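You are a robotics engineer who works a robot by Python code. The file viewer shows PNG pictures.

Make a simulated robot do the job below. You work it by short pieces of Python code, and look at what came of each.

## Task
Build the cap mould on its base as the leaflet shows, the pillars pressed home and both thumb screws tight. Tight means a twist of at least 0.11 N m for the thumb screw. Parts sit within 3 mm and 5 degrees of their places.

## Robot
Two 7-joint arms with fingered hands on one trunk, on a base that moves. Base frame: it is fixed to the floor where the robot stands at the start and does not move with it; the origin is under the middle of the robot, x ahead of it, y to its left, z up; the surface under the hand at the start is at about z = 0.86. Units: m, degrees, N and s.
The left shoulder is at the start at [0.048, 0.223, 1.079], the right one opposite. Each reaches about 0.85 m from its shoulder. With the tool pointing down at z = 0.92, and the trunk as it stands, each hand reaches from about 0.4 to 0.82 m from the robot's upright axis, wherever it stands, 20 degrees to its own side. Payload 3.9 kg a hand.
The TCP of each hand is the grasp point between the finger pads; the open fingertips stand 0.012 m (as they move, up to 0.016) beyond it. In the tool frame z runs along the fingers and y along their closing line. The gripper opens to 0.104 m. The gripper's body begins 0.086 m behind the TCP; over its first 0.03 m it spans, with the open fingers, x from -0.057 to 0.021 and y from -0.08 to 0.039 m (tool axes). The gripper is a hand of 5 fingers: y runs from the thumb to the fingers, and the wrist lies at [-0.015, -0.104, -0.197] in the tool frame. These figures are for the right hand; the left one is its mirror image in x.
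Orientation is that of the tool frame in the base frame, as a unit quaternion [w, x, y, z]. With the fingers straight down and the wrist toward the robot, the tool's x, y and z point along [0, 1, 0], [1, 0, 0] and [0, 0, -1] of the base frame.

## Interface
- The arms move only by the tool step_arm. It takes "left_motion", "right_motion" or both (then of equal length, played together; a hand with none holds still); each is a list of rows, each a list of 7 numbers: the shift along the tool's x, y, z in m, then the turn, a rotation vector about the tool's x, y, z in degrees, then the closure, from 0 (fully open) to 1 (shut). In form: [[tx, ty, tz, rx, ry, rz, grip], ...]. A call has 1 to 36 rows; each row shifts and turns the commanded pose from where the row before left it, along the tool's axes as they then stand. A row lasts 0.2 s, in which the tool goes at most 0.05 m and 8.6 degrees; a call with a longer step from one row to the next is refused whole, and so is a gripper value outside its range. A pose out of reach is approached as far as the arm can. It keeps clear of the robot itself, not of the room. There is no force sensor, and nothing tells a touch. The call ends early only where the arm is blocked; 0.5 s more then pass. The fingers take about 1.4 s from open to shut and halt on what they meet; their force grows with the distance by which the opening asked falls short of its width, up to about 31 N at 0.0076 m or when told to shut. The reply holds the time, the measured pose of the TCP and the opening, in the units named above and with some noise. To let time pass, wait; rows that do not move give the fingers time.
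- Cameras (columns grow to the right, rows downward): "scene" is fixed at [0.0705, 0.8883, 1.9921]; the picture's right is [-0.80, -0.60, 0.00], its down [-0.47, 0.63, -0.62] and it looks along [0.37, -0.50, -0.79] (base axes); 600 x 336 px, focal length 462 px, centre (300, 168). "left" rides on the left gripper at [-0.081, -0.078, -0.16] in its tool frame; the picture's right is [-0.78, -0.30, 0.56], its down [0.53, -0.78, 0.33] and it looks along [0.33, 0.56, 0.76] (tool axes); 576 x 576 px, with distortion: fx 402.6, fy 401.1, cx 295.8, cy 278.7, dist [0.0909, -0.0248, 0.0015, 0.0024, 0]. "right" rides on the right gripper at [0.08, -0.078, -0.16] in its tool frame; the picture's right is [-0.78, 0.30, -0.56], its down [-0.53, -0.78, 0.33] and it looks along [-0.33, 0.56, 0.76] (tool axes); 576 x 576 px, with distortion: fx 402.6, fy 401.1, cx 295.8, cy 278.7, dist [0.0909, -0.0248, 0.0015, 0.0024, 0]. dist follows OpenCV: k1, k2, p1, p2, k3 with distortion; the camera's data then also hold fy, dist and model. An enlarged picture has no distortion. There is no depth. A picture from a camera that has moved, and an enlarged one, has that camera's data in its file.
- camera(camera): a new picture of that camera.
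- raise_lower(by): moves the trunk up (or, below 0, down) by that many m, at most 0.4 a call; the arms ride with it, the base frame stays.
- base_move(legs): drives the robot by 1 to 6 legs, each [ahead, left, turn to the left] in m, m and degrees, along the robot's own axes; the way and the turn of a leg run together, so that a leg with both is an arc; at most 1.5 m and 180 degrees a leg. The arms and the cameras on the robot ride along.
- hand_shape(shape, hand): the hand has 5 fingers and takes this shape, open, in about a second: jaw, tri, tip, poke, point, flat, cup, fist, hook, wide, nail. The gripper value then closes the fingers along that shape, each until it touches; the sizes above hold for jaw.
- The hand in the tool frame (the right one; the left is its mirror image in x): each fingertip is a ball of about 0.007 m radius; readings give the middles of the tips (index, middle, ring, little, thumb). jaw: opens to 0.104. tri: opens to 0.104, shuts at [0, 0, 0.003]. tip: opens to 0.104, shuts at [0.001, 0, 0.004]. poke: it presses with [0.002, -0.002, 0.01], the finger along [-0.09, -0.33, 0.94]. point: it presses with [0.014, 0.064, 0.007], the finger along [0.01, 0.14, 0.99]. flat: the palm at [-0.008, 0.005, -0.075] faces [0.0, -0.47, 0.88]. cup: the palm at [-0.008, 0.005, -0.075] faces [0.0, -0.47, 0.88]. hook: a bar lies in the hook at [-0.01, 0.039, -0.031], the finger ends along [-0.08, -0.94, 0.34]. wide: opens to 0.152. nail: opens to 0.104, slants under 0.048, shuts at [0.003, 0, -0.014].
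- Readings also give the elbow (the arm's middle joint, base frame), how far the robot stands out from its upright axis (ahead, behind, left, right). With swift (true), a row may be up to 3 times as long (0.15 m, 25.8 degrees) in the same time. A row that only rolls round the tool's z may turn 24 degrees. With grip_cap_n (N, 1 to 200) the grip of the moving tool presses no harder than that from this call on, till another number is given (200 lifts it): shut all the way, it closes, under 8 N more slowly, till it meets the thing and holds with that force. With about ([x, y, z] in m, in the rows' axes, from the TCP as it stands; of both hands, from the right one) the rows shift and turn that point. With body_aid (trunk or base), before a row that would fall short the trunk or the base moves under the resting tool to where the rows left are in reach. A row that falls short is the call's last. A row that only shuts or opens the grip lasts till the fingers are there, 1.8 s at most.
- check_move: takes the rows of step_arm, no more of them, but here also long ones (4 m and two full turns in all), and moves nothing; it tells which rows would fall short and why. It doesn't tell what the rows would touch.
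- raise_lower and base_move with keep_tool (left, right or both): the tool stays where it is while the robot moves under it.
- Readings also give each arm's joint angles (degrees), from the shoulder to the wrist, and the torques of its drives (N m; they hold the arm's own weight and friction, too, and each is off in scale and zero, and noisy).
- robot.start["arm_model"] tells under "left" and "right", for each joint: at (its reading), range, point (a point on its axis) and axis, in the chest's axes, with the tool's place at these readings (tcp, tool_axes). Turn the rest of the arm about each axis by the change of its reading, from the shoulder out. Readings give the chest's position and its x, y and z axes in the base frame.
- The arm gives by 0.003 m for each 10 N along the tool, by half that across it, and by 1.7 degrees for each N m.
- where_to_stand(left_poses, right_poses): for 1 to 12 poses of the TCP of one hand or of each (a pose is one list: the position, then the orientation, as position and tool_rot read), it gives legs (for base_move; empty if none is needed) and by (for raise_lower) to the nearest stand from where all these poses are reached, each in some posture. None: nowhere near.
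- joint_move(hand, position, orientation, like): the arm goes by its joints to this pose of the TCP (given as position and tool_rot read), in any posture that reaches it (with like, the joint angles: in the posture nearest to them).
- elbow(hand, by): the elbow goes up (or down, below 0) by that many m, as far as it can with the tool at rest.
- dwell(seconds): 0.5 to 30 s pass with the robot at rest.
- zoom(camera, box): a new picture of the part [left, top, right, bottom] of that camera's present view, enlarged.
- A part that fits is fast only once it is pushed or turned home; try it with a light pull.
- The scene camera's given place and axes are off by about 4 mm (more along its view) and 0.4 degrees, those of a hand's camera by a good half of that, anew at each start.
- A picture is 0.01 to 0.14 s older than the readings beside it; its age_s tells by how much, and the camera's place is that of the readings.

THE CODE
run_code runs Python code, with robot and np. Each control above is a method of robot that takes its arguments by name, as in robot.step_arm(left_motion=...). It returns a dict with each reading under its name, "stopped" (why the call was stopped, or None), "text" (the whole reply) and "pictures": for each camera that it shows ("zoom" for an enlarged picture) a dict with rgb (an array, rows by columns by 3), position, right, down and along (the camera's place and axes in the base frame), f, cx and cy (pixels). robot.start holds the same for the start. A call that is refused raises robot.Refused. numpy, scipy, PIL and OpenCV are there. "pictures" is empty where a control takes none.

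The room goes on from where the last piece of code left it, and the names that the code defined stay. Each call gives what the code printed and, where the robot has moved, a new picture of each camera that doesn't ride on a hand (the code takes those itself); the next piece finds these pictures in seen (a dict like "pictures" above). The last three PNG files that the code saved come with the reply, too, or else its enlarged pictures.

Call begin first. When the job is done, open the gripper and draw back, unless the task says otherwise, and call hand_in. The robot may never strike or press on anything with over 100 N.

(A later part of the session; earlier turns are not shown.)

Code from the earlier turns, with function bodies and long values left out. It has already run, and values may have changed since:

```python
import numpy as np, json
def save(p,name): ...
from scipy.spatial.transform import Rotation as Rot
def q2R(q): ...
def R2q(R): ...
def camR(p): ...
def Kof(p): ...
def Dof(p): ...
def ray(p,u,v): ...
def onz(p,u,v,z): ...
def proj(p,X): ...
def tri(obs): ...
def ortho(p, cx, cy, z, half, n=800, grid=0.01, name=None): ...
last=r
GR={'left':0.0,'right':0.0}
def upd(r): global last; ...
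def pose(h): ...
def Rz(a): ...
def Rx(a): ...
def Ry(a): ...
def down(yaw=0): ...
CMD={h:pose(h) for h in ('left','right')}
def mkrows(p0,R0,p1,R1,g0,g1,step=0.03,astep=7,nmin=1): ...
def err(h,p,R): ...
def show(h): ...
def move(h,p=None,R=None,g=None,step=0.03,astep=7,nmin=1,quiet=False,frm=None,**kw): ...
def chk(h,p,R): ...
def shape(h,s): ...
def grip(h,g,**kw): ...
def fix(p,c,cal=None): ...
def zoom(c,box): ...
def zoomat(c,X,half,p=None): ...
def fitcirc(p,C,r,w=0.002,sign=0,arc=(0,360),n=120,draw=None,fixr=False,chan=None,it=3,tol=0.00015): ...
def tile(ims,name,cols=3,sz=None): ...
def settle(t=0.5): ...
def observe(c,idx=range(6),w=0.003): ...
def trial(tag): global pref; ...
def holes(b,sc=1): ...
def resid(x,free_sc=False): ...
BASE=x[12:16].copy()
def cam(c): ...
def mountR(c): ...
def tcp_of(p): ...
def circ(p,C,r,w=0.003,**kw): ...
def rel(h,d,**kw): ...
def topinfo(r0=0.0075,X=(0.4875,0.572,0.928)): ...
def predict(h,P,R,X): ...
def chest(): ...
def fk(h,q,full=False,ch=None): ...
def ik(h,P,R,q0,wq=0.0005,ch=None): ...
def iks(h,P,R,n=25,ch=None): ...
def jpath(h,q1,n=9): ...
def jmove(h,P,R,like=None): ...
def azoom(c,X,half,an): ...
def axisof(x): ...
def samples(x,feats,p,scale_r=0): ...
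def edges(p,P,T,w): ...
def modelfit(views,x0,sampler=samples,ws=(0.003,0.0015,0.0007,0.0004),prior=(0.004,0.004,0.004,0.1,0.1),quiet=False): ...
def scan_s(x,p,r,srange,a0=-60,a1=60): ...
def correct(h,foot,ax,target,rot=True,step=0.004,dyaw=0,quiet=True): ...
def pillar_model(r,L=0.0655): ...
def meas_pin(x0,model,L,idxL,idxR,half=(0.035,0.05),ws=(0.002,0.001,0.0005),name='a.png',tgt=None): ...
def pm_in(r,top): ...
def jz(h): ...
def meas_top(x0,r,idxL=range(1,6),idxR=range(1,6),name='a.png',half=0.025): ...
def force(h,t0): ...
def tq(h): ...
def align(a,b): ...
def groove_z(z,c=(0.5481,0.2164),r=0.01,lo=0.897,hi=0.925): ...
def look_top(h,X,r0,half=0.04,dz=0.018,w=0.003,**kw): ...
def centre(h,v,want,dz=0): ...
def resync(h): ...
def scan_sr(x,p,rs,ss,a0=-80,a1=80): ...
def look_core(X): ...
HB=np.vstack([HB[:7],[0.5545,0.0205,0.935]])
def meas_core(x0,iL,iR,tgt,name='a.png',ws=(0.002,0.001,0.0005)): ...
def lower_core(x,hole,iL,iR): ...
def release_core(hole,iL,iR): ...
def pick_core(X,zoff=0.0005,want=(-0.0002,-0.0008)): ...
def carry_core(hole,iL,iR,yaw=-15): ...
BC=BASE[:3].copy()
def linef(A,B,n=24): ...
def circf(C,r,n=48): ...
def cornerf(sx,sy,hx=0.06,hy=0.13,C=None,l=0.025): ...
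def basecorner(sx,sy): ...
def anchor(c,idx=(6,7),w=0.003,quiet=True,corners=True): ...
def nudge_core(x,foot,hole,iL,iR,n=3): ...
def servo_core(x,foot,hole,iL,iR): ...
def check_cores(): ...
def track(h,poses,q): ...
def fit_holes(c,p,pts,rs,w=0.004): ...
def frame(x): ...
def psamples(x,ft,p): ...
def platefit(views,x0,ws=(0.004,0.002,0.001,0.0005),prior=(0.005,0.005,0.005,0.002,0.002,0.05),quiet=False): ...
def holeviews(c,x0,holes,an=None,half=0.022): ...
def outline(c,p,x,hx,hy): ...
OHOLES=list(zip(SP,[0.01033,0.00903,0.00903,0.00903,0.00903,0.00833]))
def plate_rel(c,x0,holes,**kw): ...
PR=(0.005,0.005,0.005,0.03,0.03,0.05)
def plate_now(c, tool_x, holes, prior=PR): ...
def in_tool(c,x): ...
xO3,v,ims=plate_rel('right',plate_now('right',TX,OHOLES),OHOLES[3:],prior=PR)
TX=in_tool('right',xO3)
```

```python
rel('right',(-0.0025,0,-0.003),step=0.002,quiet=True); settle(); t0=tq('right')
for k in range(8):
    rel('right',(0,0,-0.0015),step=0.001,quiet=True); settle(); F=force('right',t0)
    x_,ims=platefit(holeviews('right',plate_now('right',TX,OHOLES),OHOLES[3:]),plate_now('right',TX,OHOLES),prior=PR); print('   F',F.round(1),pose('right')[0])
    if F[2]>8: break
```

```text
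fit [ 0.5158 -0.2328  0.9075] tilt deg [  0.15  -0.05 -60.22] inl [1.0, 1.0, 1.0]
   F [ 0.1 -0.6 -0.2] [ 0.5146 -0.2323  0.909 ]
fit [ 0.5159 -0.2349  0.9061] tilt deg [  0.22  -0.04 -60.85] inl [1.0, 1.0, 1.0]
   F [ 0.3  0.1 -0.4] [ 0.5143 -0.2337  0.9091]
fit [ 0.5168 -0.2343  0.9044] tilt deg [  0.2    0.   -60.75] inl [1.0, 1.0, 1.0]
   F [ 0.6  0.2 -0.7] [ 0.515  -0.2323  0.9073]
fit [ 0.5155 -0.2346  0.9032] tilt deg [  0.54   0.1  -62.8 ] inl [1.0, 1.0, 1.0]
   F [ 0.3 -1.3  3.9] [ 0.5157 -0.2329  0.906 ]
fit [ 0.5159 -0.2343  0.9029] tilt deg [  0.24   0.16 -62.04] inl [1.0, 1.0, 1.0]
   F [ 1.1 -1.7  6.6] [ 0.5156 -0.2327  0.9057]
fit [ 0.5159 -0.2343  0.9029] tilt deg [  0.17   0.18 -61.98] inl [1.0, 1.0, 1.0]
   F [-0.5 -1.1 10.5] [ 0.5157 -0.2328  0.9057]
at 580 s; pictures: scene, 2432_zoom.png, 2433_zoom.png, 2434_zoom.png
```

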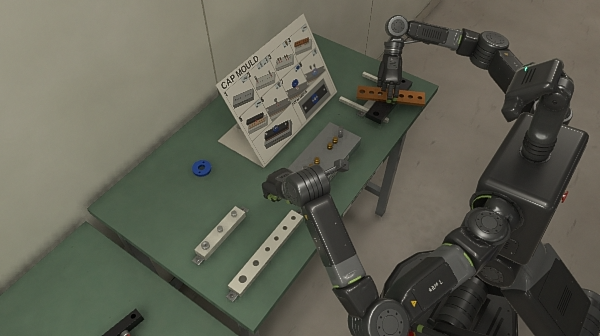

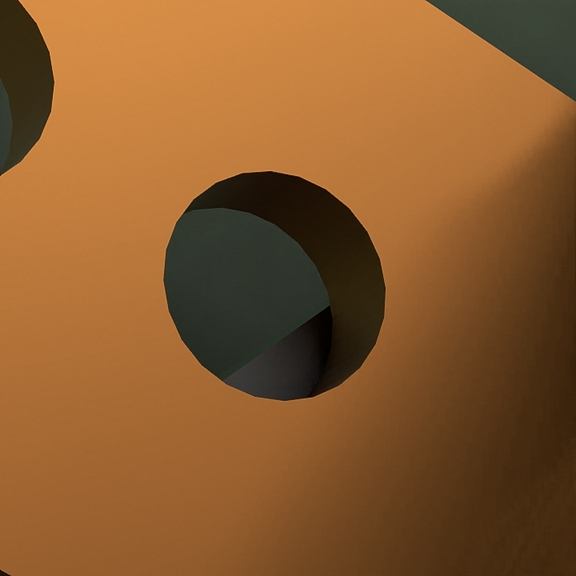

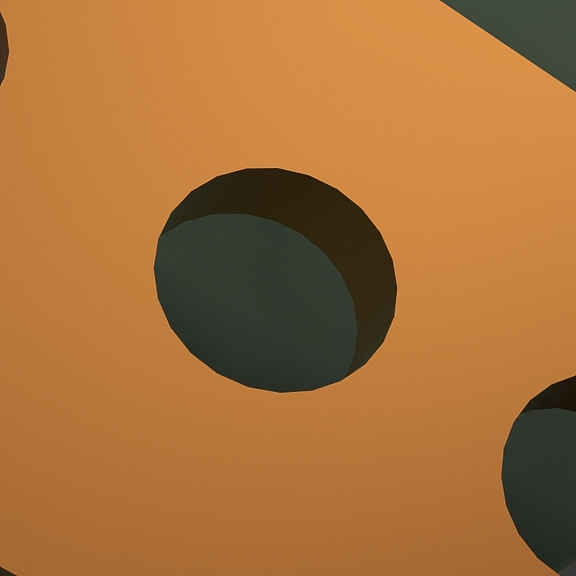

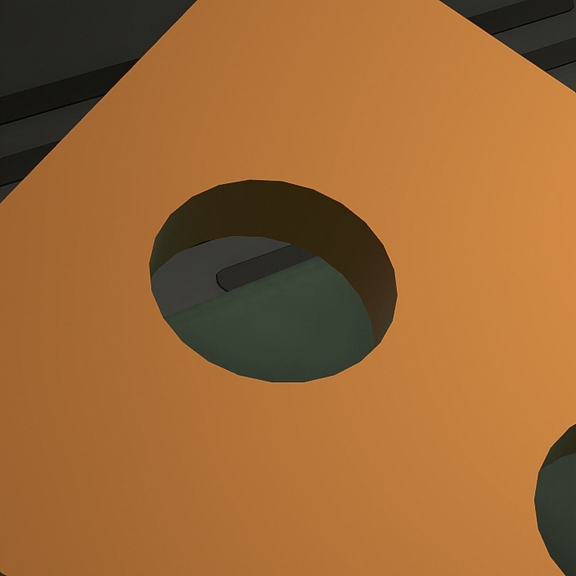

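```python
rel('right',(0,0,0.001),quiet=True); grip('right',0.27); rel('right',(0,0,0.04),step=0.01); settle()
xO4,v,ims=plate_rel('right',x_,OHOLES[3:],prior=(0.005,0.005,0.003,0.0005,0.0005,0.05))
yaw2=np.degrees(xO4[5]); print(yaw2)
move('right',R=down(30),quiet=True); print(chk('right',CMD['right'][0],down(yaw2))[:300])
move('right',R=down(yaw2)); settle()
xO4,v,ims=plate_rel('right',xO4,OHOLES[:3],prior=(0.005,0.005,0.003,0.0005,0.0005,0.05))
print(chk('right',CMD['right'][0]-[0,0,0.04],down(yaw2))[:300]); save(cam('right'),'a.png')
```

```text
grip 0.27 gap 0.076 [[0.0093, 0.0443, 0.0038], [-0.0092, 0.0499, 0.0034], [-0.0246, -0.0079, -0.0546], [-0.0358, -0.0075, -0.0621], [-0.0007, -0.0456, 0.0032]]
right p [ 0.5149 -0.2326  0.9441] err mm [-0.1 -0.1  1.1] deg [ 0.02  0.36 -0.29] gap 0.0731 J [98.5, 42.7, -78.7, 69.3, 124.1, -100.5, -85.0]
fit [ 0.5166 -0.2346  0.9027] tilt deg [  0.17   0.17 -61.75] inl [1.0, 1.0, 1.0]
plate in tool [-0.55 -2.3  40.09] yaw rel -179.53 tcp [ 0.5152 -0.2327  0.9428]
-61.749491610218776
every row is in reach
right fingertips at the last pose, as now bent (base frame): [[0.544, -0.268, 0.94], [0.529, -0.276, 0.94], [0.49, -0.238, 0.999], [0.48, -0.242, 1.006], [0.494, -0.192, 0.941]]
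right p [ 0.5168 -0.2321  0.9428] err mm [ 1.8  0.4 -0.2] deg [ 0.03 -0.11 -0.01] gap 0.0731 J [116.2, 38.7, -101.8, 105.1, 73.3, -107.7, 122.6]
fit [ 0.5176 -0.2354  0.9014] tilt deg [  0.16   0.16 -61.53] inl [1.0, 0.92, 1.0]
plate in tool [-0.25  2.07 39.99] yaw rel -0.32 tcp [ 0.5169 -0.2335  0.9413]
every row is in reach
right fingertips at the last pose, as now bent (base frame): [[0.544, -0.268, 0.9], [0.529, -0.276, 0.9], [0.49, -0.238, 0.959], [0.48, -0.242, 0.966], [0.494, -0.192, 0.901]]
at 591 s; pictures: scene, a.png
```

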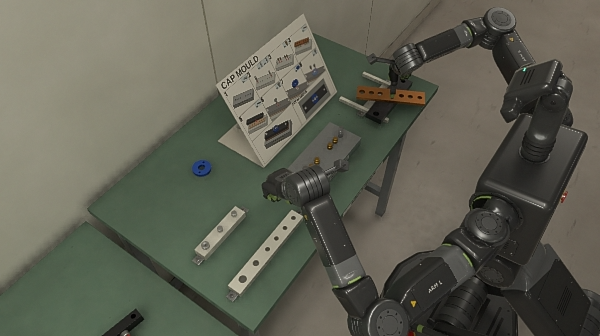

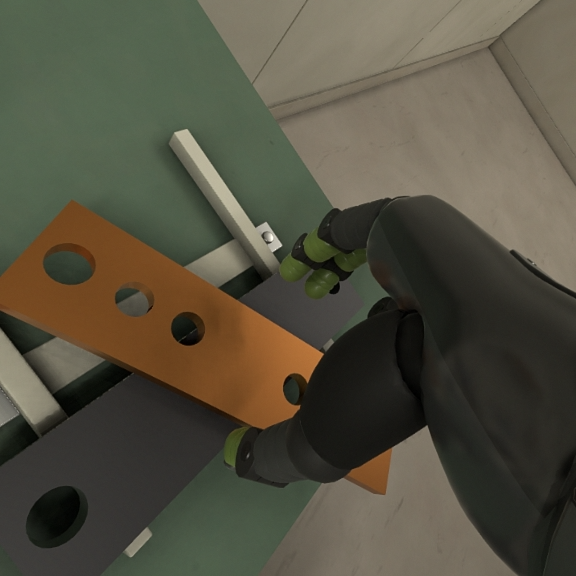

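```python
PF=(0.005,0.005,0.003,0.0005,0.0005,0.05)
move('right',R=down(yaw2+0.3)@Rx(-0.8),quiet=True); grip('right',0.30)
centre('right',v,(0.0009,-0.0003),-(v[2]-0.005)); xO4,v,ims=plate_rel('right',xO4,OHOLES[:3],prior=PF); t0=tq('right')
for k in range(6):
    rel('right',(0,0,-0.0012),quiet=True); settle(); xO4,v,ims=plate_rel('right',xO4,OHOLES[:3],prior=PF); F=force('right',t0); print('   F',F.round(1),last['right_fingertips'][0],last['right_fingertips'][4])
    if F[2]>2: break
save(zoom('right',[200,220,440,460]),'a.png')
```

```text
grip 0.3 gap 0.0717 [[0.0089, 0.0436, 0.0035], [-0.0093, 0.0448, 0.0034], [-0.0246, -0.0079, -0.0546], [-0.0358, -0.0075, -0.0621], [0.0005, -0.0458, 0.0029]]
fit [ 0.5174 -0.235   0.9032] tilt deg [  0.15   0.16 -61.6 ] inl [1.0, 0.96, 1.0]
plate in tool [1.76 0.14 4.96] yaw rel 0.2 tcp [ 0.5158 -0.2356  0.9082]
fit [ 0.5169 -0.2344  0.9019] tilt deg [  0.14   0.15 -61.58] inl [1.0, 0.96, 1.0]
plate in tool [1.48 0.34 4.14] yaw rel 0.18 tcp [ 0.5154 -0.2347  0.9061]
   F [ 0.2 -0.8  0.5] [0.0089, 0.0436, 0.0035] [0.0005, -0.0458, 0.0029]
fit [ 0.5169 -0.2359  0.9036] tilt deg [  0.13   0.15 -61.58] inl [1.0, 0.96, 0.98]
plate in tool [ 1.71 -0.22  2.37] yaw rel 0.17 tcp [ 0.5155 -0.2368  0.9059]
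   F [-0.1 -0.7  0.6] [0.0089, 0.0436, 0.0035] [0.0005, -0.0458, 0.0029]
fit [ 0.517  -0.2358  0.9038] tilt deg [  0.12   0.15 -61.59] inl [1.0, 0.96, 1.0]
plate in tool [1.36 0.06 1.68] yaw rel 0.19 tcp [ 0.5158 -0.2364  0.9054]
   F [ 0.6 -0.2  1.1] [0.0089, 0.0436, 0.0035] [0.0005, -0.0458, 0.0029]
fit [ 0.517  -0.2359  0.9036] tilt deg [  0.11   0.14 -61.58] inl [1.0, 0.96, 1.0]
plate in tool [1.58 0.27 1.56] yaw rel 0.14 tcp [ 0.5155 -0.2364  0.9052]
   F [ 0.6 -0.6  3.7] [0.0089, 0.0436, 0.0035] [0.0006, -0.0437, 0.0029]
at 599 s; pictures: scene, a.png
```

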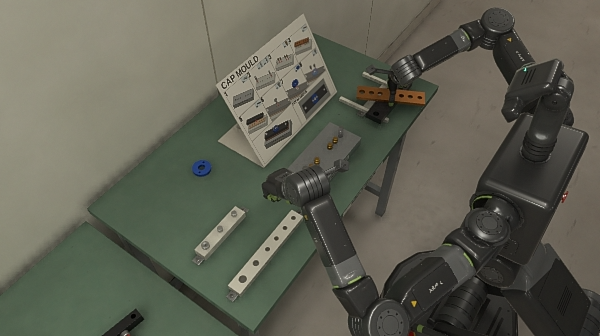

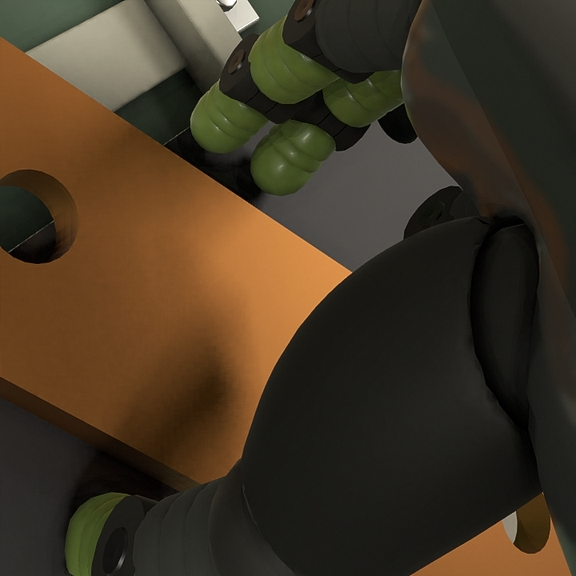

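```python
rel('right',(0,0,0.0012),quiet=True); grip('right',1.0,grip_cap_n=200); settle()
xO4,v,ims=plate_rel('right',xO4,OHOLES[:3],prior=PR); t0=tq('right')
rel('right',(0,0,0.007),step=0.0015,quiet=True); settle(); print(force('right',t0).round(1)); xO4[2]+=0.002
xO4,v,ims=plate_rel('right',xO4,OHOLES[:3],prior=PR); TX=in_tool('right',xO4); print(last['right_fingertips'])
save(zoom('right',[200,220,440,460]),'a.png')
```

```text
grip 1.0 gap 0.0583 [[0.009, 0.0363, 0.0042], [-0.0087, 0.035, 0.0036], [-0.0246, -0.0079, -0.0546], [-0.0358, -0.0075, -0.0621], [0.0, -0.0385, 0.0028]]
fit [ 0.5168 -0.234   0.9025] tilt deg [ -0.03   0.07 -61.64] inl [1.0, 0.96, 0.94]
plate in tool [1.27 0.86 1.96] yaw rel 0.23 tcp [ 0.5152 -0.2338  0.9044]
[  1.9   0.4 -14.8]
fit [ 0.5196 -0.2376  0.8951] tilt deg [  1.86  20.88 -60.42] inl [0.46, 0.44, 0.33]
plate in tool [ 1.76  3.2  13.36] yaw rel -1.08 tcp [ 0.5164 -0.2355  0.9084]
[[0.0094, 0.0333, 0.0042], [-0.008, 0.0344, 0.0034], [-0.0249, -0.0051, -0.0646], [-0.0368, -0.0064, -0.0697], [0.0004, -0.0333, 0.0033]]
at 603 s; pictures: scene, a.png
```

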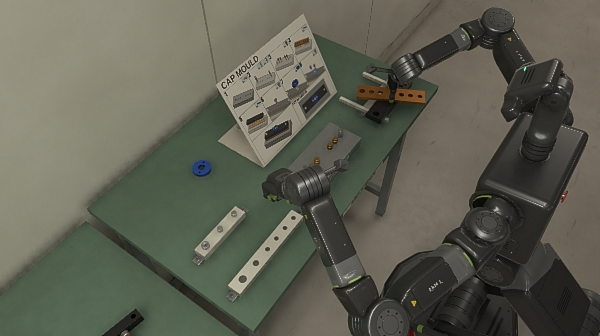

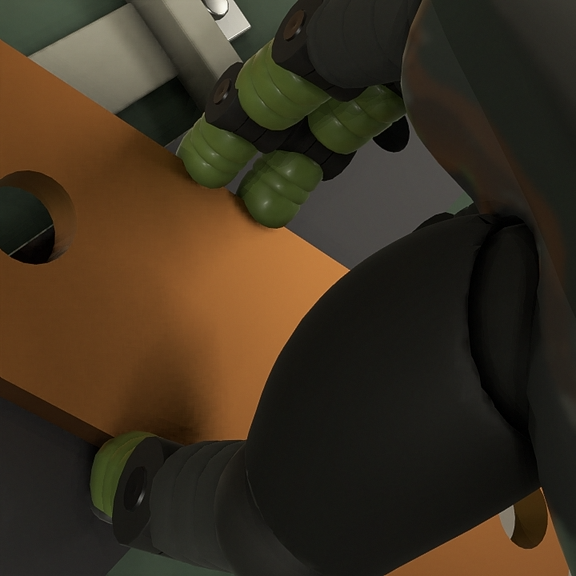

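```python
TX=(np.array([0.0013,0.0003,0.0022]),(down(yaw2+0.3)@Rx(-0.8)).T@Rz(-61.64))
xO4,v,ims=plate_rel('right',plate_now('right',TX,OHOLES),OHOLES[:3],prior=PR,ws=(0.002,0.001,0.0005)); TX=in_tool('right',xO4); tile(ims,'a.png',3,400)
```

```text
fit [ 0.5181 -0.2356  0.9056] tilt deg [ -0.39  -0.55 -61.46] inl [1.0, 0.96, 0.98]
plate in tool [1.41 0.82 2.81] yaw rel -0.08 tcp [ 0.5164 -0.2355  0.9084]
at 603 s; pictures: a.png
```

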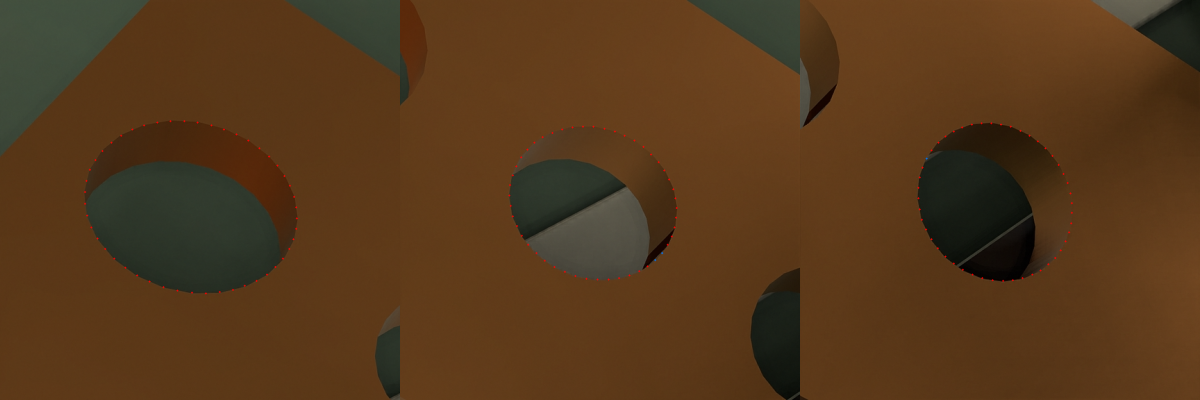

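```python
for y in (-58,-35,-12,1.9):
    move('right',R=down(y)@Rx(-0.8),astep=1.0 if y==-58 else 2.0,quiet=True)
    xO4,v,ims=plate_rel('right',plate_now('right',TX,OHOLES),OHOLES[:3],prior=PR,ws=(0.0025,0.001,0.0005)); TX=in_tool('right',xO4)
    if v[2]>0.0055: break
save(cam('right'),'a.png'); show('right')
```

```text
fit [ 0.5185 -0.235   0.905 ] tilt deg [ -1.07  -0.18 -57.74] inl [1.0, 0.96, 1.0]
plate in tool [1.37 0.81 2.89] yaw rel -0.19 tcp [ 0.5169 -0.235   0.9079]
fit [ 0.5182 -0.236   0.9059] tilt deg [ -0.94  -0.2  -34.54] inl [0.96, 0.96, 1.0]
plate in tool [1.35 0.85 3.06] yaw rel -0.3 tcp [ 0.5167 -0.2366  0.9089]
fit [ 0.5174 -0.2348  0.9043] tilt deg [ -0.18   0.02 -11.63] inl [1.0, 1.0, 1.0]
plate in tool [1.34 0.82 3.16] yaw rel -0.28 tcp [ 0.5163 -0.2359  0.9075]
fit [ 0.5163 -0.2349  0.9054] tilt deg [-0.33 -0.09  2.1 ] inl [1.0, 0.98, 1.0]
plate in tool [1.19 0.58 3.13] yaw rel -0.11 tcp [ 0.5157 -0.2361  0.9085]
right p [ 0.5151 -0.237   0.9089] err mm [-0.  -1.9 -2.6] deg [0.06 0.23 0.21] gap 0.0441 J [117.6, 58.9, -109.2, 117.4, 64.6, -63.8, 64.1]
at 612 s; pictures: scene, a.png
```

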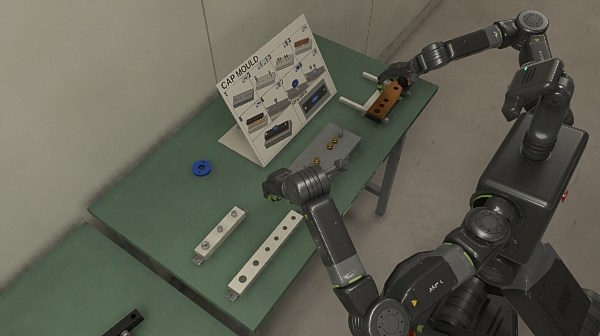

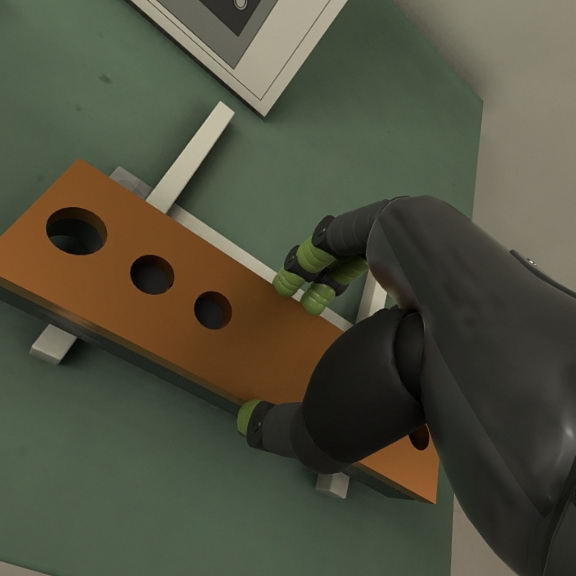

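```python
t0=tq('right')
for k in range(7):
    rel('right',(0,0,-0.002),step=0.001,quiet=True); settle(); F=force('right',t0); print('   F',F.round(1),pose('right')[0])
    if F[2]>8: break
grip('right',0.30); settle()
xO4[2]=0.9025; xO4[3:5]=0
xO4,v,ims=plate_rel('right',xO4,OHOLES[:3],prior=PF,ws=(0.0025,0.001,0.0005))
move('right',R=down(np.degrees(xO4[5])),quiet=True); settle(); xO4,v,ims=plate_rel('right',xO4,OHOLES[:3],prior=PF,ws=(0.0025,0.001,0.0005))
centre('right',v,(0.0009,-0.0005),-(v[2]+0.0005)); xO4,v,ims=plate_rel('right',xO4,OHOLES[:3],prior=PF,ws=(0.0025,0.001,0.0005))
save(cam('right'),'a.png')
```

```text
F [ 0.2 -1.5  2.4] [ 0.516  -0.2351  0.9066]
   F [ 0.7 -2.8  7.2] [ 0.516  -0.2348  0.9062]
   F [-0.6 -2.1 10.7] [ 0.5161 -0.2349  0.9065]
grip 0.3 gap 0.074 [[0.0084, 0.0428, 0.0034], [-0.0089, 0.0435, 0.0047], [-0.0248, -0.0062, -0.0576], [-0.0359, -0.0084, -0.0621], [-0.0002, -0.0449, 0.0031]]
fit [ 0.5161 -0.2332  0.9029] tilt deg [-0.    0.01  2.09] inl [1.0, 0.96, 1.0]
plate in tool [0.56 0.69 2.47] yaw rel -0.13 tcp [ 0.5155 -0.2338  0.9053]
fit [ 0.518  -0.2348  0.9018] tilt deg [-0.01  0.02  2.15] inl [1.0, 0.96, 1.0]
plate in tool [0.7  0.84 2.22] yaw rel -0.15 tcp [ 0.5171 -0.2355  0.904 ]
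fit [ 0.5156 -0.2343  0.9034] tilt deg [-0.01  0.03  2.19] inl [1.0, 0.96, 1.0]
plate in tool [ 0.98 -0.05 -0.35] yaw rel -0.14 tcp [ 0.5157 -0.2352  0.9031]
at 619 s; pictures: scene, a.png
```

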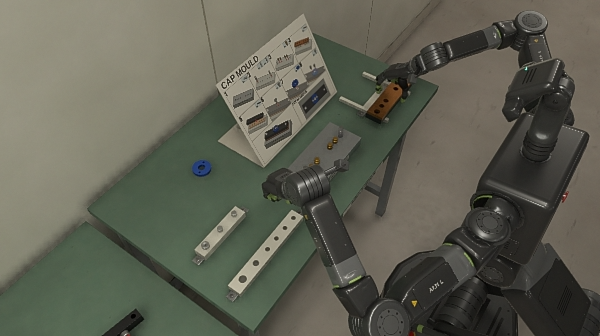

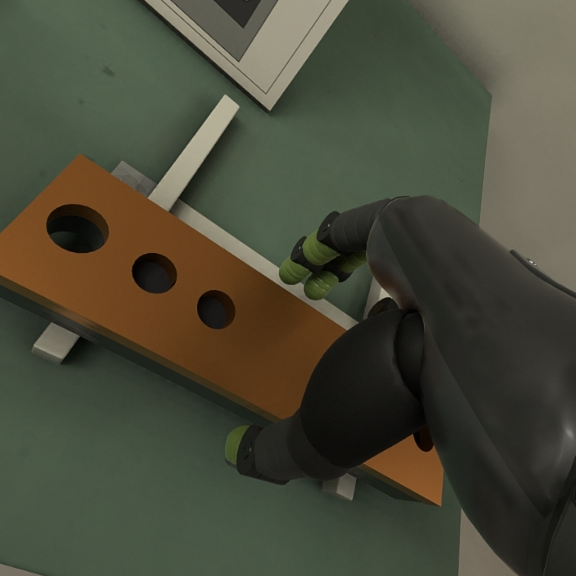

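```python
LV=down(-72)@Rx(-30); PL=np.array((0.53,0.39,0.995))
print(chk('left',PL,LV)[:200]); shape('left','fist'); grip('left',1.0)
move('left',PL+[0,0,0.04],LV,quiet=True); move('left',PL); settle()
xO4,v,ims=plate_rel('right',xO4,OHOLES[:3],prior=PF,ws=(0.0025,0.001,0.0005))
grip('right',1.0,grip_cap_n=200); settle(); t0=tq('right')
xO4,v,ims=plate_rel('right',xO4,OHOLES[:3],prior=PR,ws=(0.0025,0.001,0.0005)); TX=in_tool('right',xO4)
rel('right',(0,0,0.010),step=0.0015,quiet=True); settle(); print(force('right',t0).round(1))
xO4,v,ims=plate_rel('right',plate_now('right',TX,OHOLES),OHOLES[:3],prior=PR,ws=(0.0025,0.001,0.0005)); TX=in_tool('right',xO4); print(last['right_fingertips'])
tile([cam('left'),cam('right')],'a.png')
print(chk('right',(0.551,0.118,0.96),down(1.86))[:200])
```

```text
every row is in reach
left fingertips at the last pose, as now bent (base frame): [[0.525, 0.387, 0.993], [0.528, 0.417, 1.035], [0.541, 0.429, 1.04], [0.551, 0.437, 1.045], [0.515, 0.409, 1.03]]
fist [[-0.0049, -0.0061, -0.0542], [0.0097, -0.0086, -0.0523], [0.0249, -0.0094, -0.0582], [0.0379, -0.0095, -0.0614], [-0.0205, 0.0182, -0.0195]] 0.0
grip 1.0 gap 0.0 [[-0.0053, -0.0043, -0.058], [0.0104, -0.0074, -0.0566], [0.0247, -0.0092, -0.0609], [0.0373, -0.0097, -0.067], [-0.0202, 0.0179, -0.0193]]
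left p [0.5263 0.3903 0.9945] err mm [-3.7  0.3 -0.5] deg [-0.05  0.07  0.08] gap 0.0 J [77.0, 65.1, -48.6, 63.0, 136.6, -86.9, -71.4]
fit [ 0.5156 -0.2343  0.9034] tilt deg [-0.01  0.04  2.19] inl [1.0, 0.96, 1.0]
plate in tool [ 0.87 -0.15 -0.29] yaw rel -0.15 tcp [ 0.5158 -0.2352  0.9031]
grip 1.0 gap 0.0446 [[0.0094, 0.0334, 0.0032], [-0.0085, 0.033, 0.0034], [-0.0249, -0.0072, -0.063], [-0.0367, -0.0074, -0.0684], [0.0004, -0.034, 0.0032]]
fit [ 0.5177 -0.2346  0.9032] tilt deg [0.1  0.33 2.08] inl [1.0, 0.96, 1.0]
plate in tool [ 0.93 -0.59 -0.63] yaw rel -0.07 tcp [ 0.5183 -0.2355  0.9026]
[  4.2   1.4 -11. ]
fit [ 0.5177 -0.2363  0.9107] tilt deg [0.88 0.11 1.78] inl [1.0, 0.98, 1.0]
plate in tool [ 0.92 -0.58  0.08] yaw rel 0.28 tcp [ 0.5183 -0.2372  0.9107]
[[0.0077, 0.0325, 0.0042], [-0.0086, 0.0315, 0.0046], [-0.0247, -0.0053, -0.0649], [-0.0372, -0.0056, -0.0708], [0.0013, -0.0332, 0.0032]]
every row is in reach
right fingertips at the last pose, as now bent (base frame): [[0.583, 0.127, 0.957], [0.583, 0.11, 0.957], [0.547, 0.093, 1.026], [0.547, 0.081, 1.032], [0.517, 0.118, 0.958]]
at 631 s; pictures: scene, a.png
```

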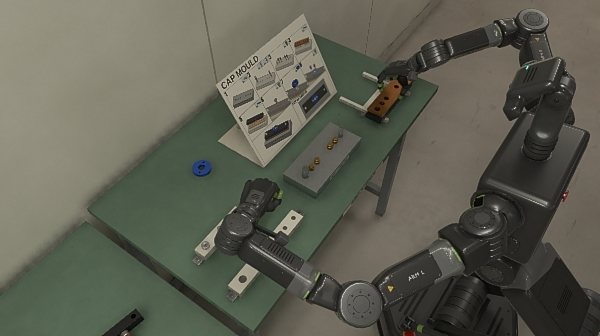

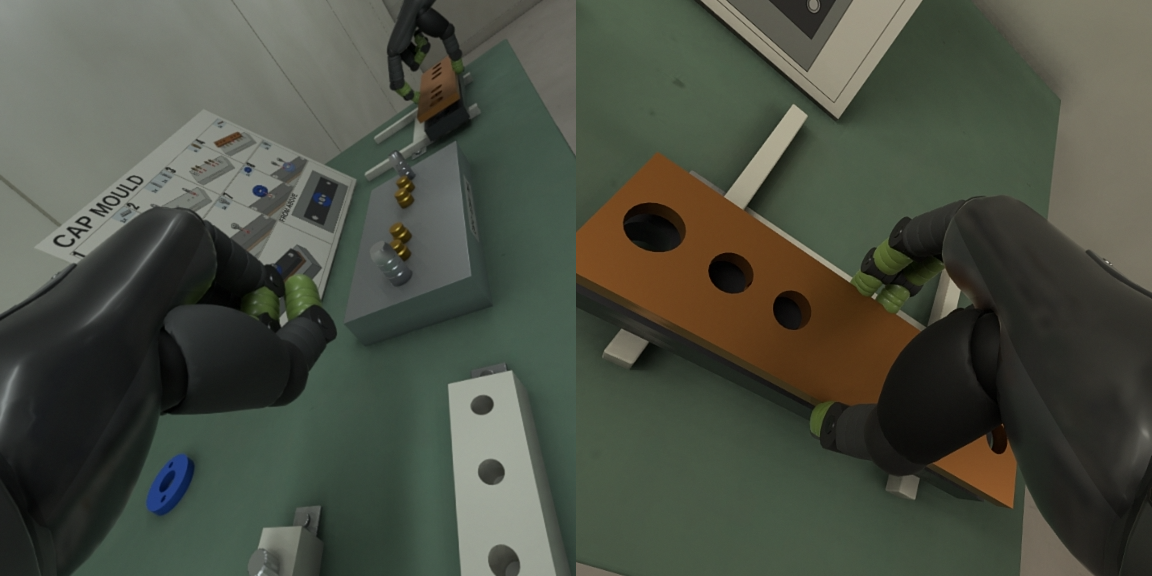

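```python
def smove(h,p,R=None,vmax=0.01,wmax=2.5,**kw):
    p0,R0=CMD[h]; p=np.array(p,float); R=R0 if R is None else R
    rv=Rot.from_matrix(R0.T@R).as_rotvec(); n=int(max(3,np.ceil(1.57*np.linalg.norm(p-p0)/vmax),np.ceil(1.57*np.degrees(np.linalg.norm(rv))/wmax)))
    if n>36:
        smove(h,(p0+p)/2,R0@Rot.from_rotvec(rv/2).as_matrix(),vmax,wmax,**kw); return smove(h,p,R,vmax,wmax,**kw)
    s=(1-np.cos(np.linspace(0,np.pi,n+1)))/2; rows=[]
    for a,b in zip(s[:-1],s[1:]):
        Ra=R0@Rot.from_rotvec(rv*a).as_matrix(); rows.append([*map(float,Ra.T@((p-p0)*(b-a))),*map(float,np.degrees(rv*(b-a))),float(GR[h])])
    r=upd(robot.step_arm(**{h+'_motion':rows},**kw))
    CMD[h]=pose(h) if r.get('stopped') else (p,R); return r
smove('right',CMD['right'][0]+[0,0,0.052],vmax=0.008)
xO4,v,ims=plate_rel('right',plate_now('right',TX,OHOLES),OHOLES[:3],prior=PR,ws=(0.0025,0.001,0.0005)); TX=in_tool('right',xO4)
smove('right',(0.551,0.118,CMD['right'][0][2]),vmax=0.016); settle(); show('right')
xO4,v,ims=plate_rel('right',plate_now('right',TX,OHOLES),OHOLES[:3],prior=PR,ws=(0.0025,0.001,0.0005)); TX=in_tool('right',xO4)
aR=anchor('right',[],quiet=False); aL=anchor('left',[6,7],quiet=False)
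tile([aL[1],aR[1]],'a.png')
```

```text
fit [ 0.5172 -0.2364  0.9647] tilt deg [ 1.83 -0.02  3.12] inl [0.98, 0.92, 1.0]
plate in tool [ 0.73 -0.46  0.17] yaw rel -1.11 tcp [ 0.5177 -0.2371  0.9648]
right p [0.5507 0.1183 0.9664] err mm [-0.3  0.3  1.6] deg [ 0.08  0.08 -0.15] gap 0.043 J [113.7, -1.4, -96.3, 77.6, 71.1, -79.0, 80.2]
fit [0.5507 0.1179 0.9644] tilt deg [ 2.   -0.52  2.42] inl [0.98, 0.94, 1.0]
plate in tool [ 0.64 -0.6   0.55] yaw rel -0.45 tcp [0.5514 0.1173 0.9649]
anchor right [] 2 lines [-0.58  0.16 -0.03] [-0.01 -0.02  0.01] res 0.2
anchor left [6] 6 lines [ 0.56 -0.33  0.16] [-0.06 -0.03  0.03] res 1.8
at 642 s; pictures: scene, a.png
```

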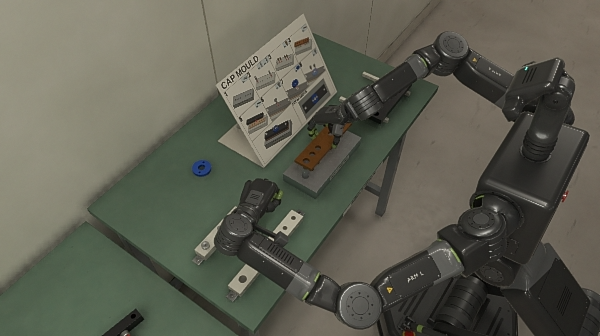

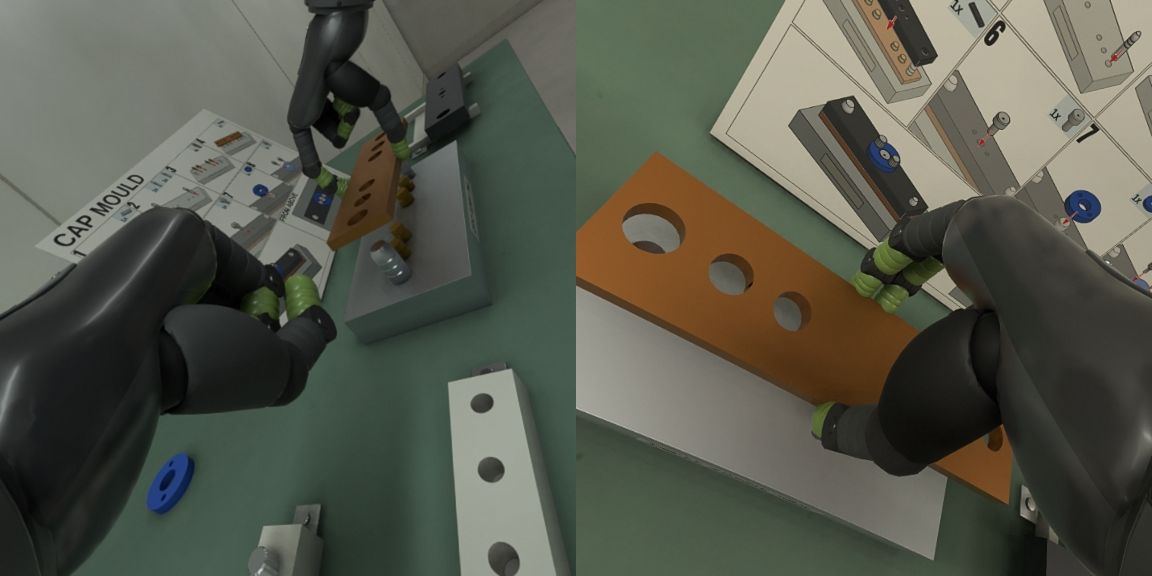

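```python
def pcorner(sx,sy,l=0.022,hx=0.029,hy=0.115):
    K=np.array([sx*hx,sy*hy,0]); a=linef(K-[sx*0.002,0,0],K-[sx*l,0,0],16); b=linef(K-[0,sy*0.002,0],K-[0,sy*l,0],16); return np.vstack([a[0],b[0]]),np.vstack([a[1],b[1]])
def meas_plate(holes,hR,hL,name='a.png',iR=(),iL=(6,)):
    global TX
    x0=plate_now('right',TX,holes); V=holeviews('right',x0,[holes[i] for i in hR]); x1,_=platefit(V,x0,prior=PR,ws=(0.0025,0.001,0.0005),quiet=True); TX=in_tool('right',x1)
    aR=anchor('right',iR); aL=anchor('left',iL)
    VR=[(fix(z,'right',aR[0]),f) for z,f in V]; xr,imr=platefit(VR,x1,prior=PR,ws=(0.002,0.001,0.0005),quiet=True)
    VL=holeviews('left',xr,[holes[i] for i in hL],an=aL)
    xl,iml=platefit(VL,xr,prior=(0.002,0.002,0.002,0.0003,0.0003,0.0003),ws=(0.0015,0.0008,0.0005),quiet=True)
    def rep(x):
        O,R=frame(x); return 'big %s small %s z %.4f'%(((O+R@[0,0.098,0]-HB[0])[:2]*1000).round(1),((O+R@[0,-0.098,0]-HB[5])[:2]*1000).round(1),O[2])
    print('R:',rep(xr),'| L:',rep(xl),'| ang',np.degrees(xr[3:]).round(2),'in tool',(TX[0]*1000).round(1))
    if name: tile([aL[1]]+iml+imr,name,4,350)
    return (xr+xl)/2
def correct_plate(x,z,gain=1.0,rgain=1.0):
    O,R=frame(x); dR=Rot.from_rotvec(rgain*Rot.from_matrix(Rz(BASE[3])@R.T).as_rotvec()).as_matrix(); tgt=np.r_[O[:2]+(BC[:2]-O[:2])*gain,z]
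    p,Rc=CMD['right']; smove('right',tgt+dR@(p-O),dR@Rc,vmax=0.003,wmax=0.6); settle()
xp=meas_plate(OHOLES,[0,1,2],[0,1,2])
correct_plate(xp,0.955); xp=meas_plate(OHOLES,[0,1,2],[0,1,2])
```

```text
R: big [-1.9 -0.3] small [ 0.  -0.1] z 0.9640 | L: big [ 0.5 -4.8] small [ 1.8 -4.6] z 0.9623 | ang [ 2.01 -0.52  2.41] in tool [ 0.6 -0.6  0.5]
R: big [-1.   1.9] small [-0.8  1.9] z 0.9558 | L: big [ 0.6 -1.4] small [ 0.8 -1.4] z 0.9546 | ang [ 0.32 -0.3   1.91] in tool [ 0.6 -0.6  0.5]
at 644 s; pictures: scene, a.png
```

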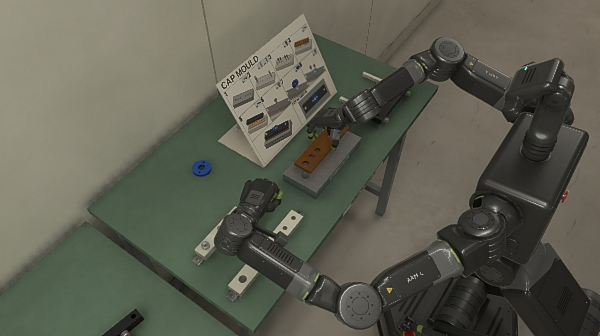

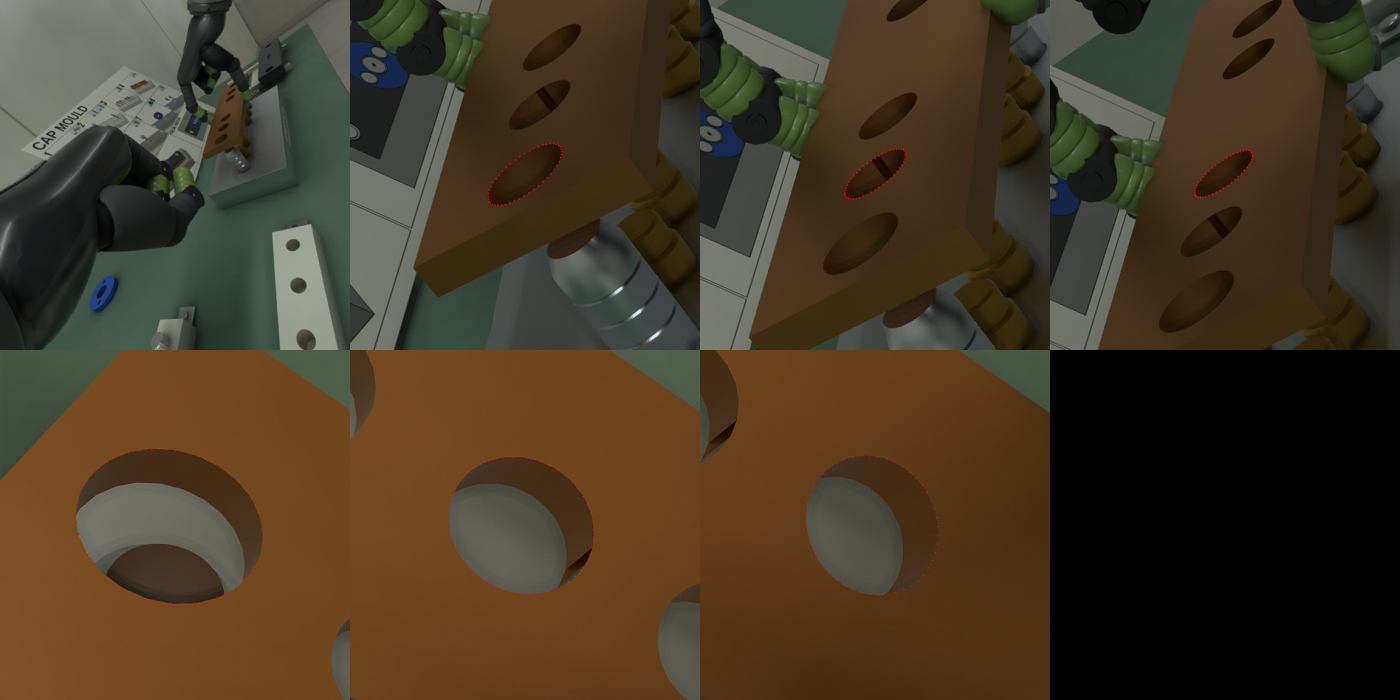

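```python
def meas_plate(holes,hR,hL,name='a.png',iR=(),iL=(6,)):
    global TX
    x0=plate_now('right',TX,holes); V=holeviews('right',x0,[holes[i] for i in hR]); x1,_=platefit(V,x0,prior=PR,ws=(0.0025,0.001,0.0005),quiet=True); TX=in_tool('right',x1)
    aR=anchor('right',iR); aL=anchor('left',iL)
    VR=[(fix(z,'right',aR[0]),f) for z,f in V]; xr,imr=platefit(VR,x1,prior=PR,ws=(0.002,0.001,0.0005),quiet=True)
    O,R=frame(xr); VL=holeviews('left',xr,[holes[i] for i in hL],an=aL)
    xl,iml=platefit(VL,xr,prior=(0.002,0.002,0.002,0.00003,0.00003,0.00003),ws=(0.0015,0.0008,0.0005),quiet=True)
    u=O+R@[0,0.08,0]-aL[1]['position']; u/=np.linalg.norm(u); d=xl[:3]-xr[:3]; d-=u*(d@u); xj=xr.copy(); xj[:3]+=d*0.7
    def rep(x):
        O,R=frame(x); return 'big %s small %s z %.4f'%(((O+R@[0,0.098,0]-HB[0])[:2]*1000).round(1),((O+R@[0,-0.098,0]-HB[5])[:2]*1000).round(1),O[2])
    print(rep(xj),'| L-R',(d*1000).round(1),'| ang',np.degrees(xr[3:]).round(2),'in tool',(TX[0]*1000).round(1))
    if name: tile([aL[1],aR[1]]+iml[:1]+imr[:1],name,2)
    return xj
xp=meas_plate(OHOLES,[0,1,2],[0,1,2],iL=())
correct_plate(xp,0.950,0.8); xp=meas_plate(OHOLES,[0,1,2],[0,1,2],iL=())
correct_plate(xp,0.947,0.6,0.6); xp=meas_plate(OHOLES,[0,1,2],[0,1,2],iL=())
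```

```text
big [-0.9  1.8] small [-0.7  1.8] z 0.9560 | L-R [ 0.  -0.1  0.2] | ang [ 0.33 -0.3   1.92] in tool [ 0.6 -0.6  0.6]
big [1.2 1.3] small [-1.6  1.2] z 0.9501 | L-R [0.2 0.  0.2] | ang [0.27 0.11 1.05] in tool [ 1.1 -0.7  0.6]
big [0.7 1. ] small [-0.4  1. ] z 0.9473 | L-R [0.1 0.  0. ] | ang [-0.21  0.01  1.54] in tool [ 1.2 -0.7  0.6]
at 647 s; pictures: scene, a.png
```

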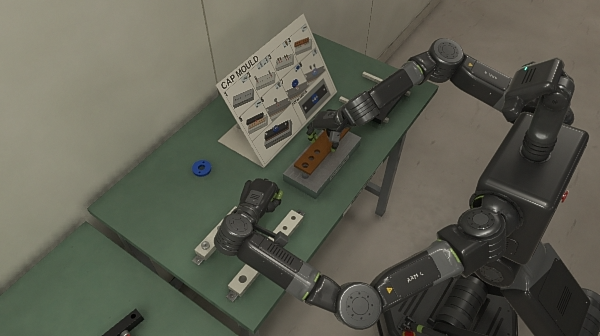

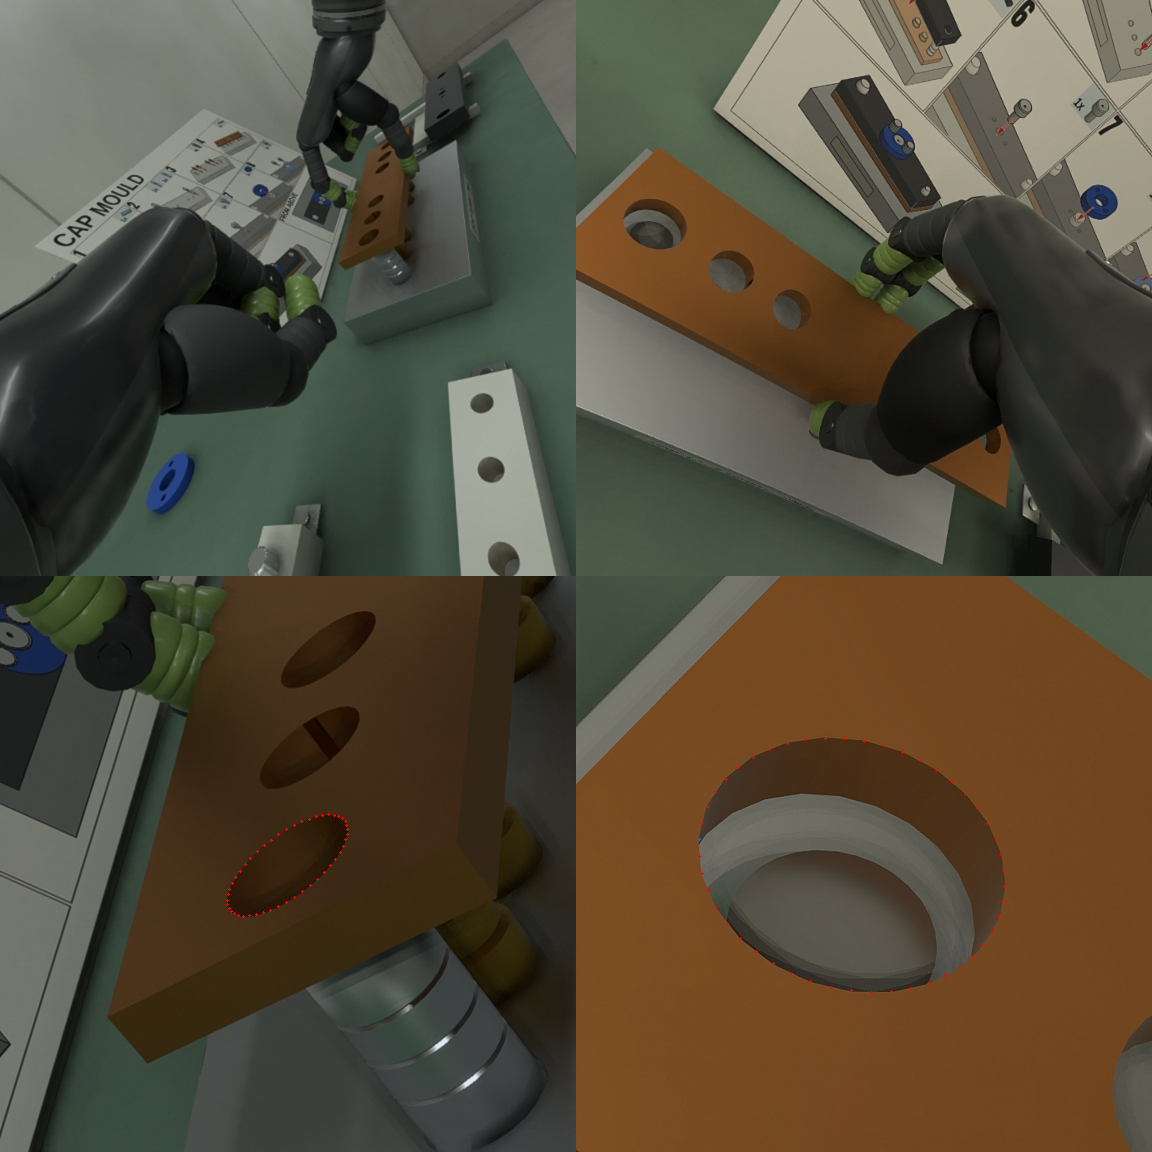

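```python
def lower_plate(xp,holes,hR,hL,zs,fmax=6):
    t0=tq('right')
    for z in zs:
        correct_plate(xp,z,0.5,0.5); xp=meas_plate(holes,hR,hL,iL=()); F=force('right',t0); print('    want %.4f F'%z,F.round(1))
        if xp[2]-z>0.002 or F[2]>fmax or abs(np.degrees(xp[3]))>1.5: print('stop'); break
    return xp
xp=lower_plate(xp,OHOLES,[0,1,2],[0,1,2],[0.942,0.937,0.932,0.927,0.922,0.917,0.912,0.908])
```

```text
big [0.1 0.7] small [-1.   0.6] z 0.9418 | L-R [-0.1 -0.1  0.2] | ang [-0.33  0.11  1.52] in tool [ 1.2 -0.6  0.7]
    want 0.9420 F [ 0.2 -0.1  0.1]
big [-0.3  0.1] small [-0.1  0.2] z 0.9369 | L-R [-0.3 -0.1 -0.1] | ang [0.24 0.25 1.93] in tool [ 1.  -0.5  0.8]
    want 0.9370 F [ 3.1  0.2 -1.3]
big [-0.1  0.2] small [0.2 0.2] z 0.9318 | L-R [ 0.2  0.1 -0. ] | ang [0.74 0.37 1.94] in tool [ 0.9 -0.5  0.8]
    want 0.9320 F [ 2.3 -0.8 -1.5]
big [-0.2 -0.1] small [ 0.4 -0.1] z 0.9271 | L-R [ 0.2  0.1 -0. ] | ang [-0.48  0.1   2.02] in tool [ 1.  -0.4  1. ]
    want 0.9270 F [ 2.2  1.2 -1. ]
big [-0.2 -0.1] small [ 0.  -0.1] z 0.9215 | L-R [ 0.  -0.   0.1] | ang [-1.47  0.26  1.92] in tool [ 1.  -0.4  1.1]
    want 0.9220 F [ 2.9  0.8 -1. ]
big [-0.5 -0.2] small [-0.  -0.2] z 0.9171 | L-R [ 0.2  0.1 -0.1] | ang [-0.25 -0.2   2.  ] in tool [ 0.9 -0.4  1. ]
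    want 0.9170 F [ 3.2 -0.  -1.2]
big [ 0.7 -0.2] small [ 1.2 -0.2] z 0.9112 | L-R [-0.7 -0.8  0.7] | ang [-0.23 -0.15  2.01] in tool [ 0.9 -0.4  1.2]
    want 0.9120 F [ 1.2 -1.1  0.4]
big [ 0.3 -0.4] small [ 0.2 -0.4] z 0.9086 | L-R [-0.7 -1.   1. ] | ang [-0.71  0.97  1.81] in tool [ 0.9 -0.2  0.7]
    want 0.9080 F [ 3.8  0.7 -1.1]
at 658 s; pictures: scene, a.png
```

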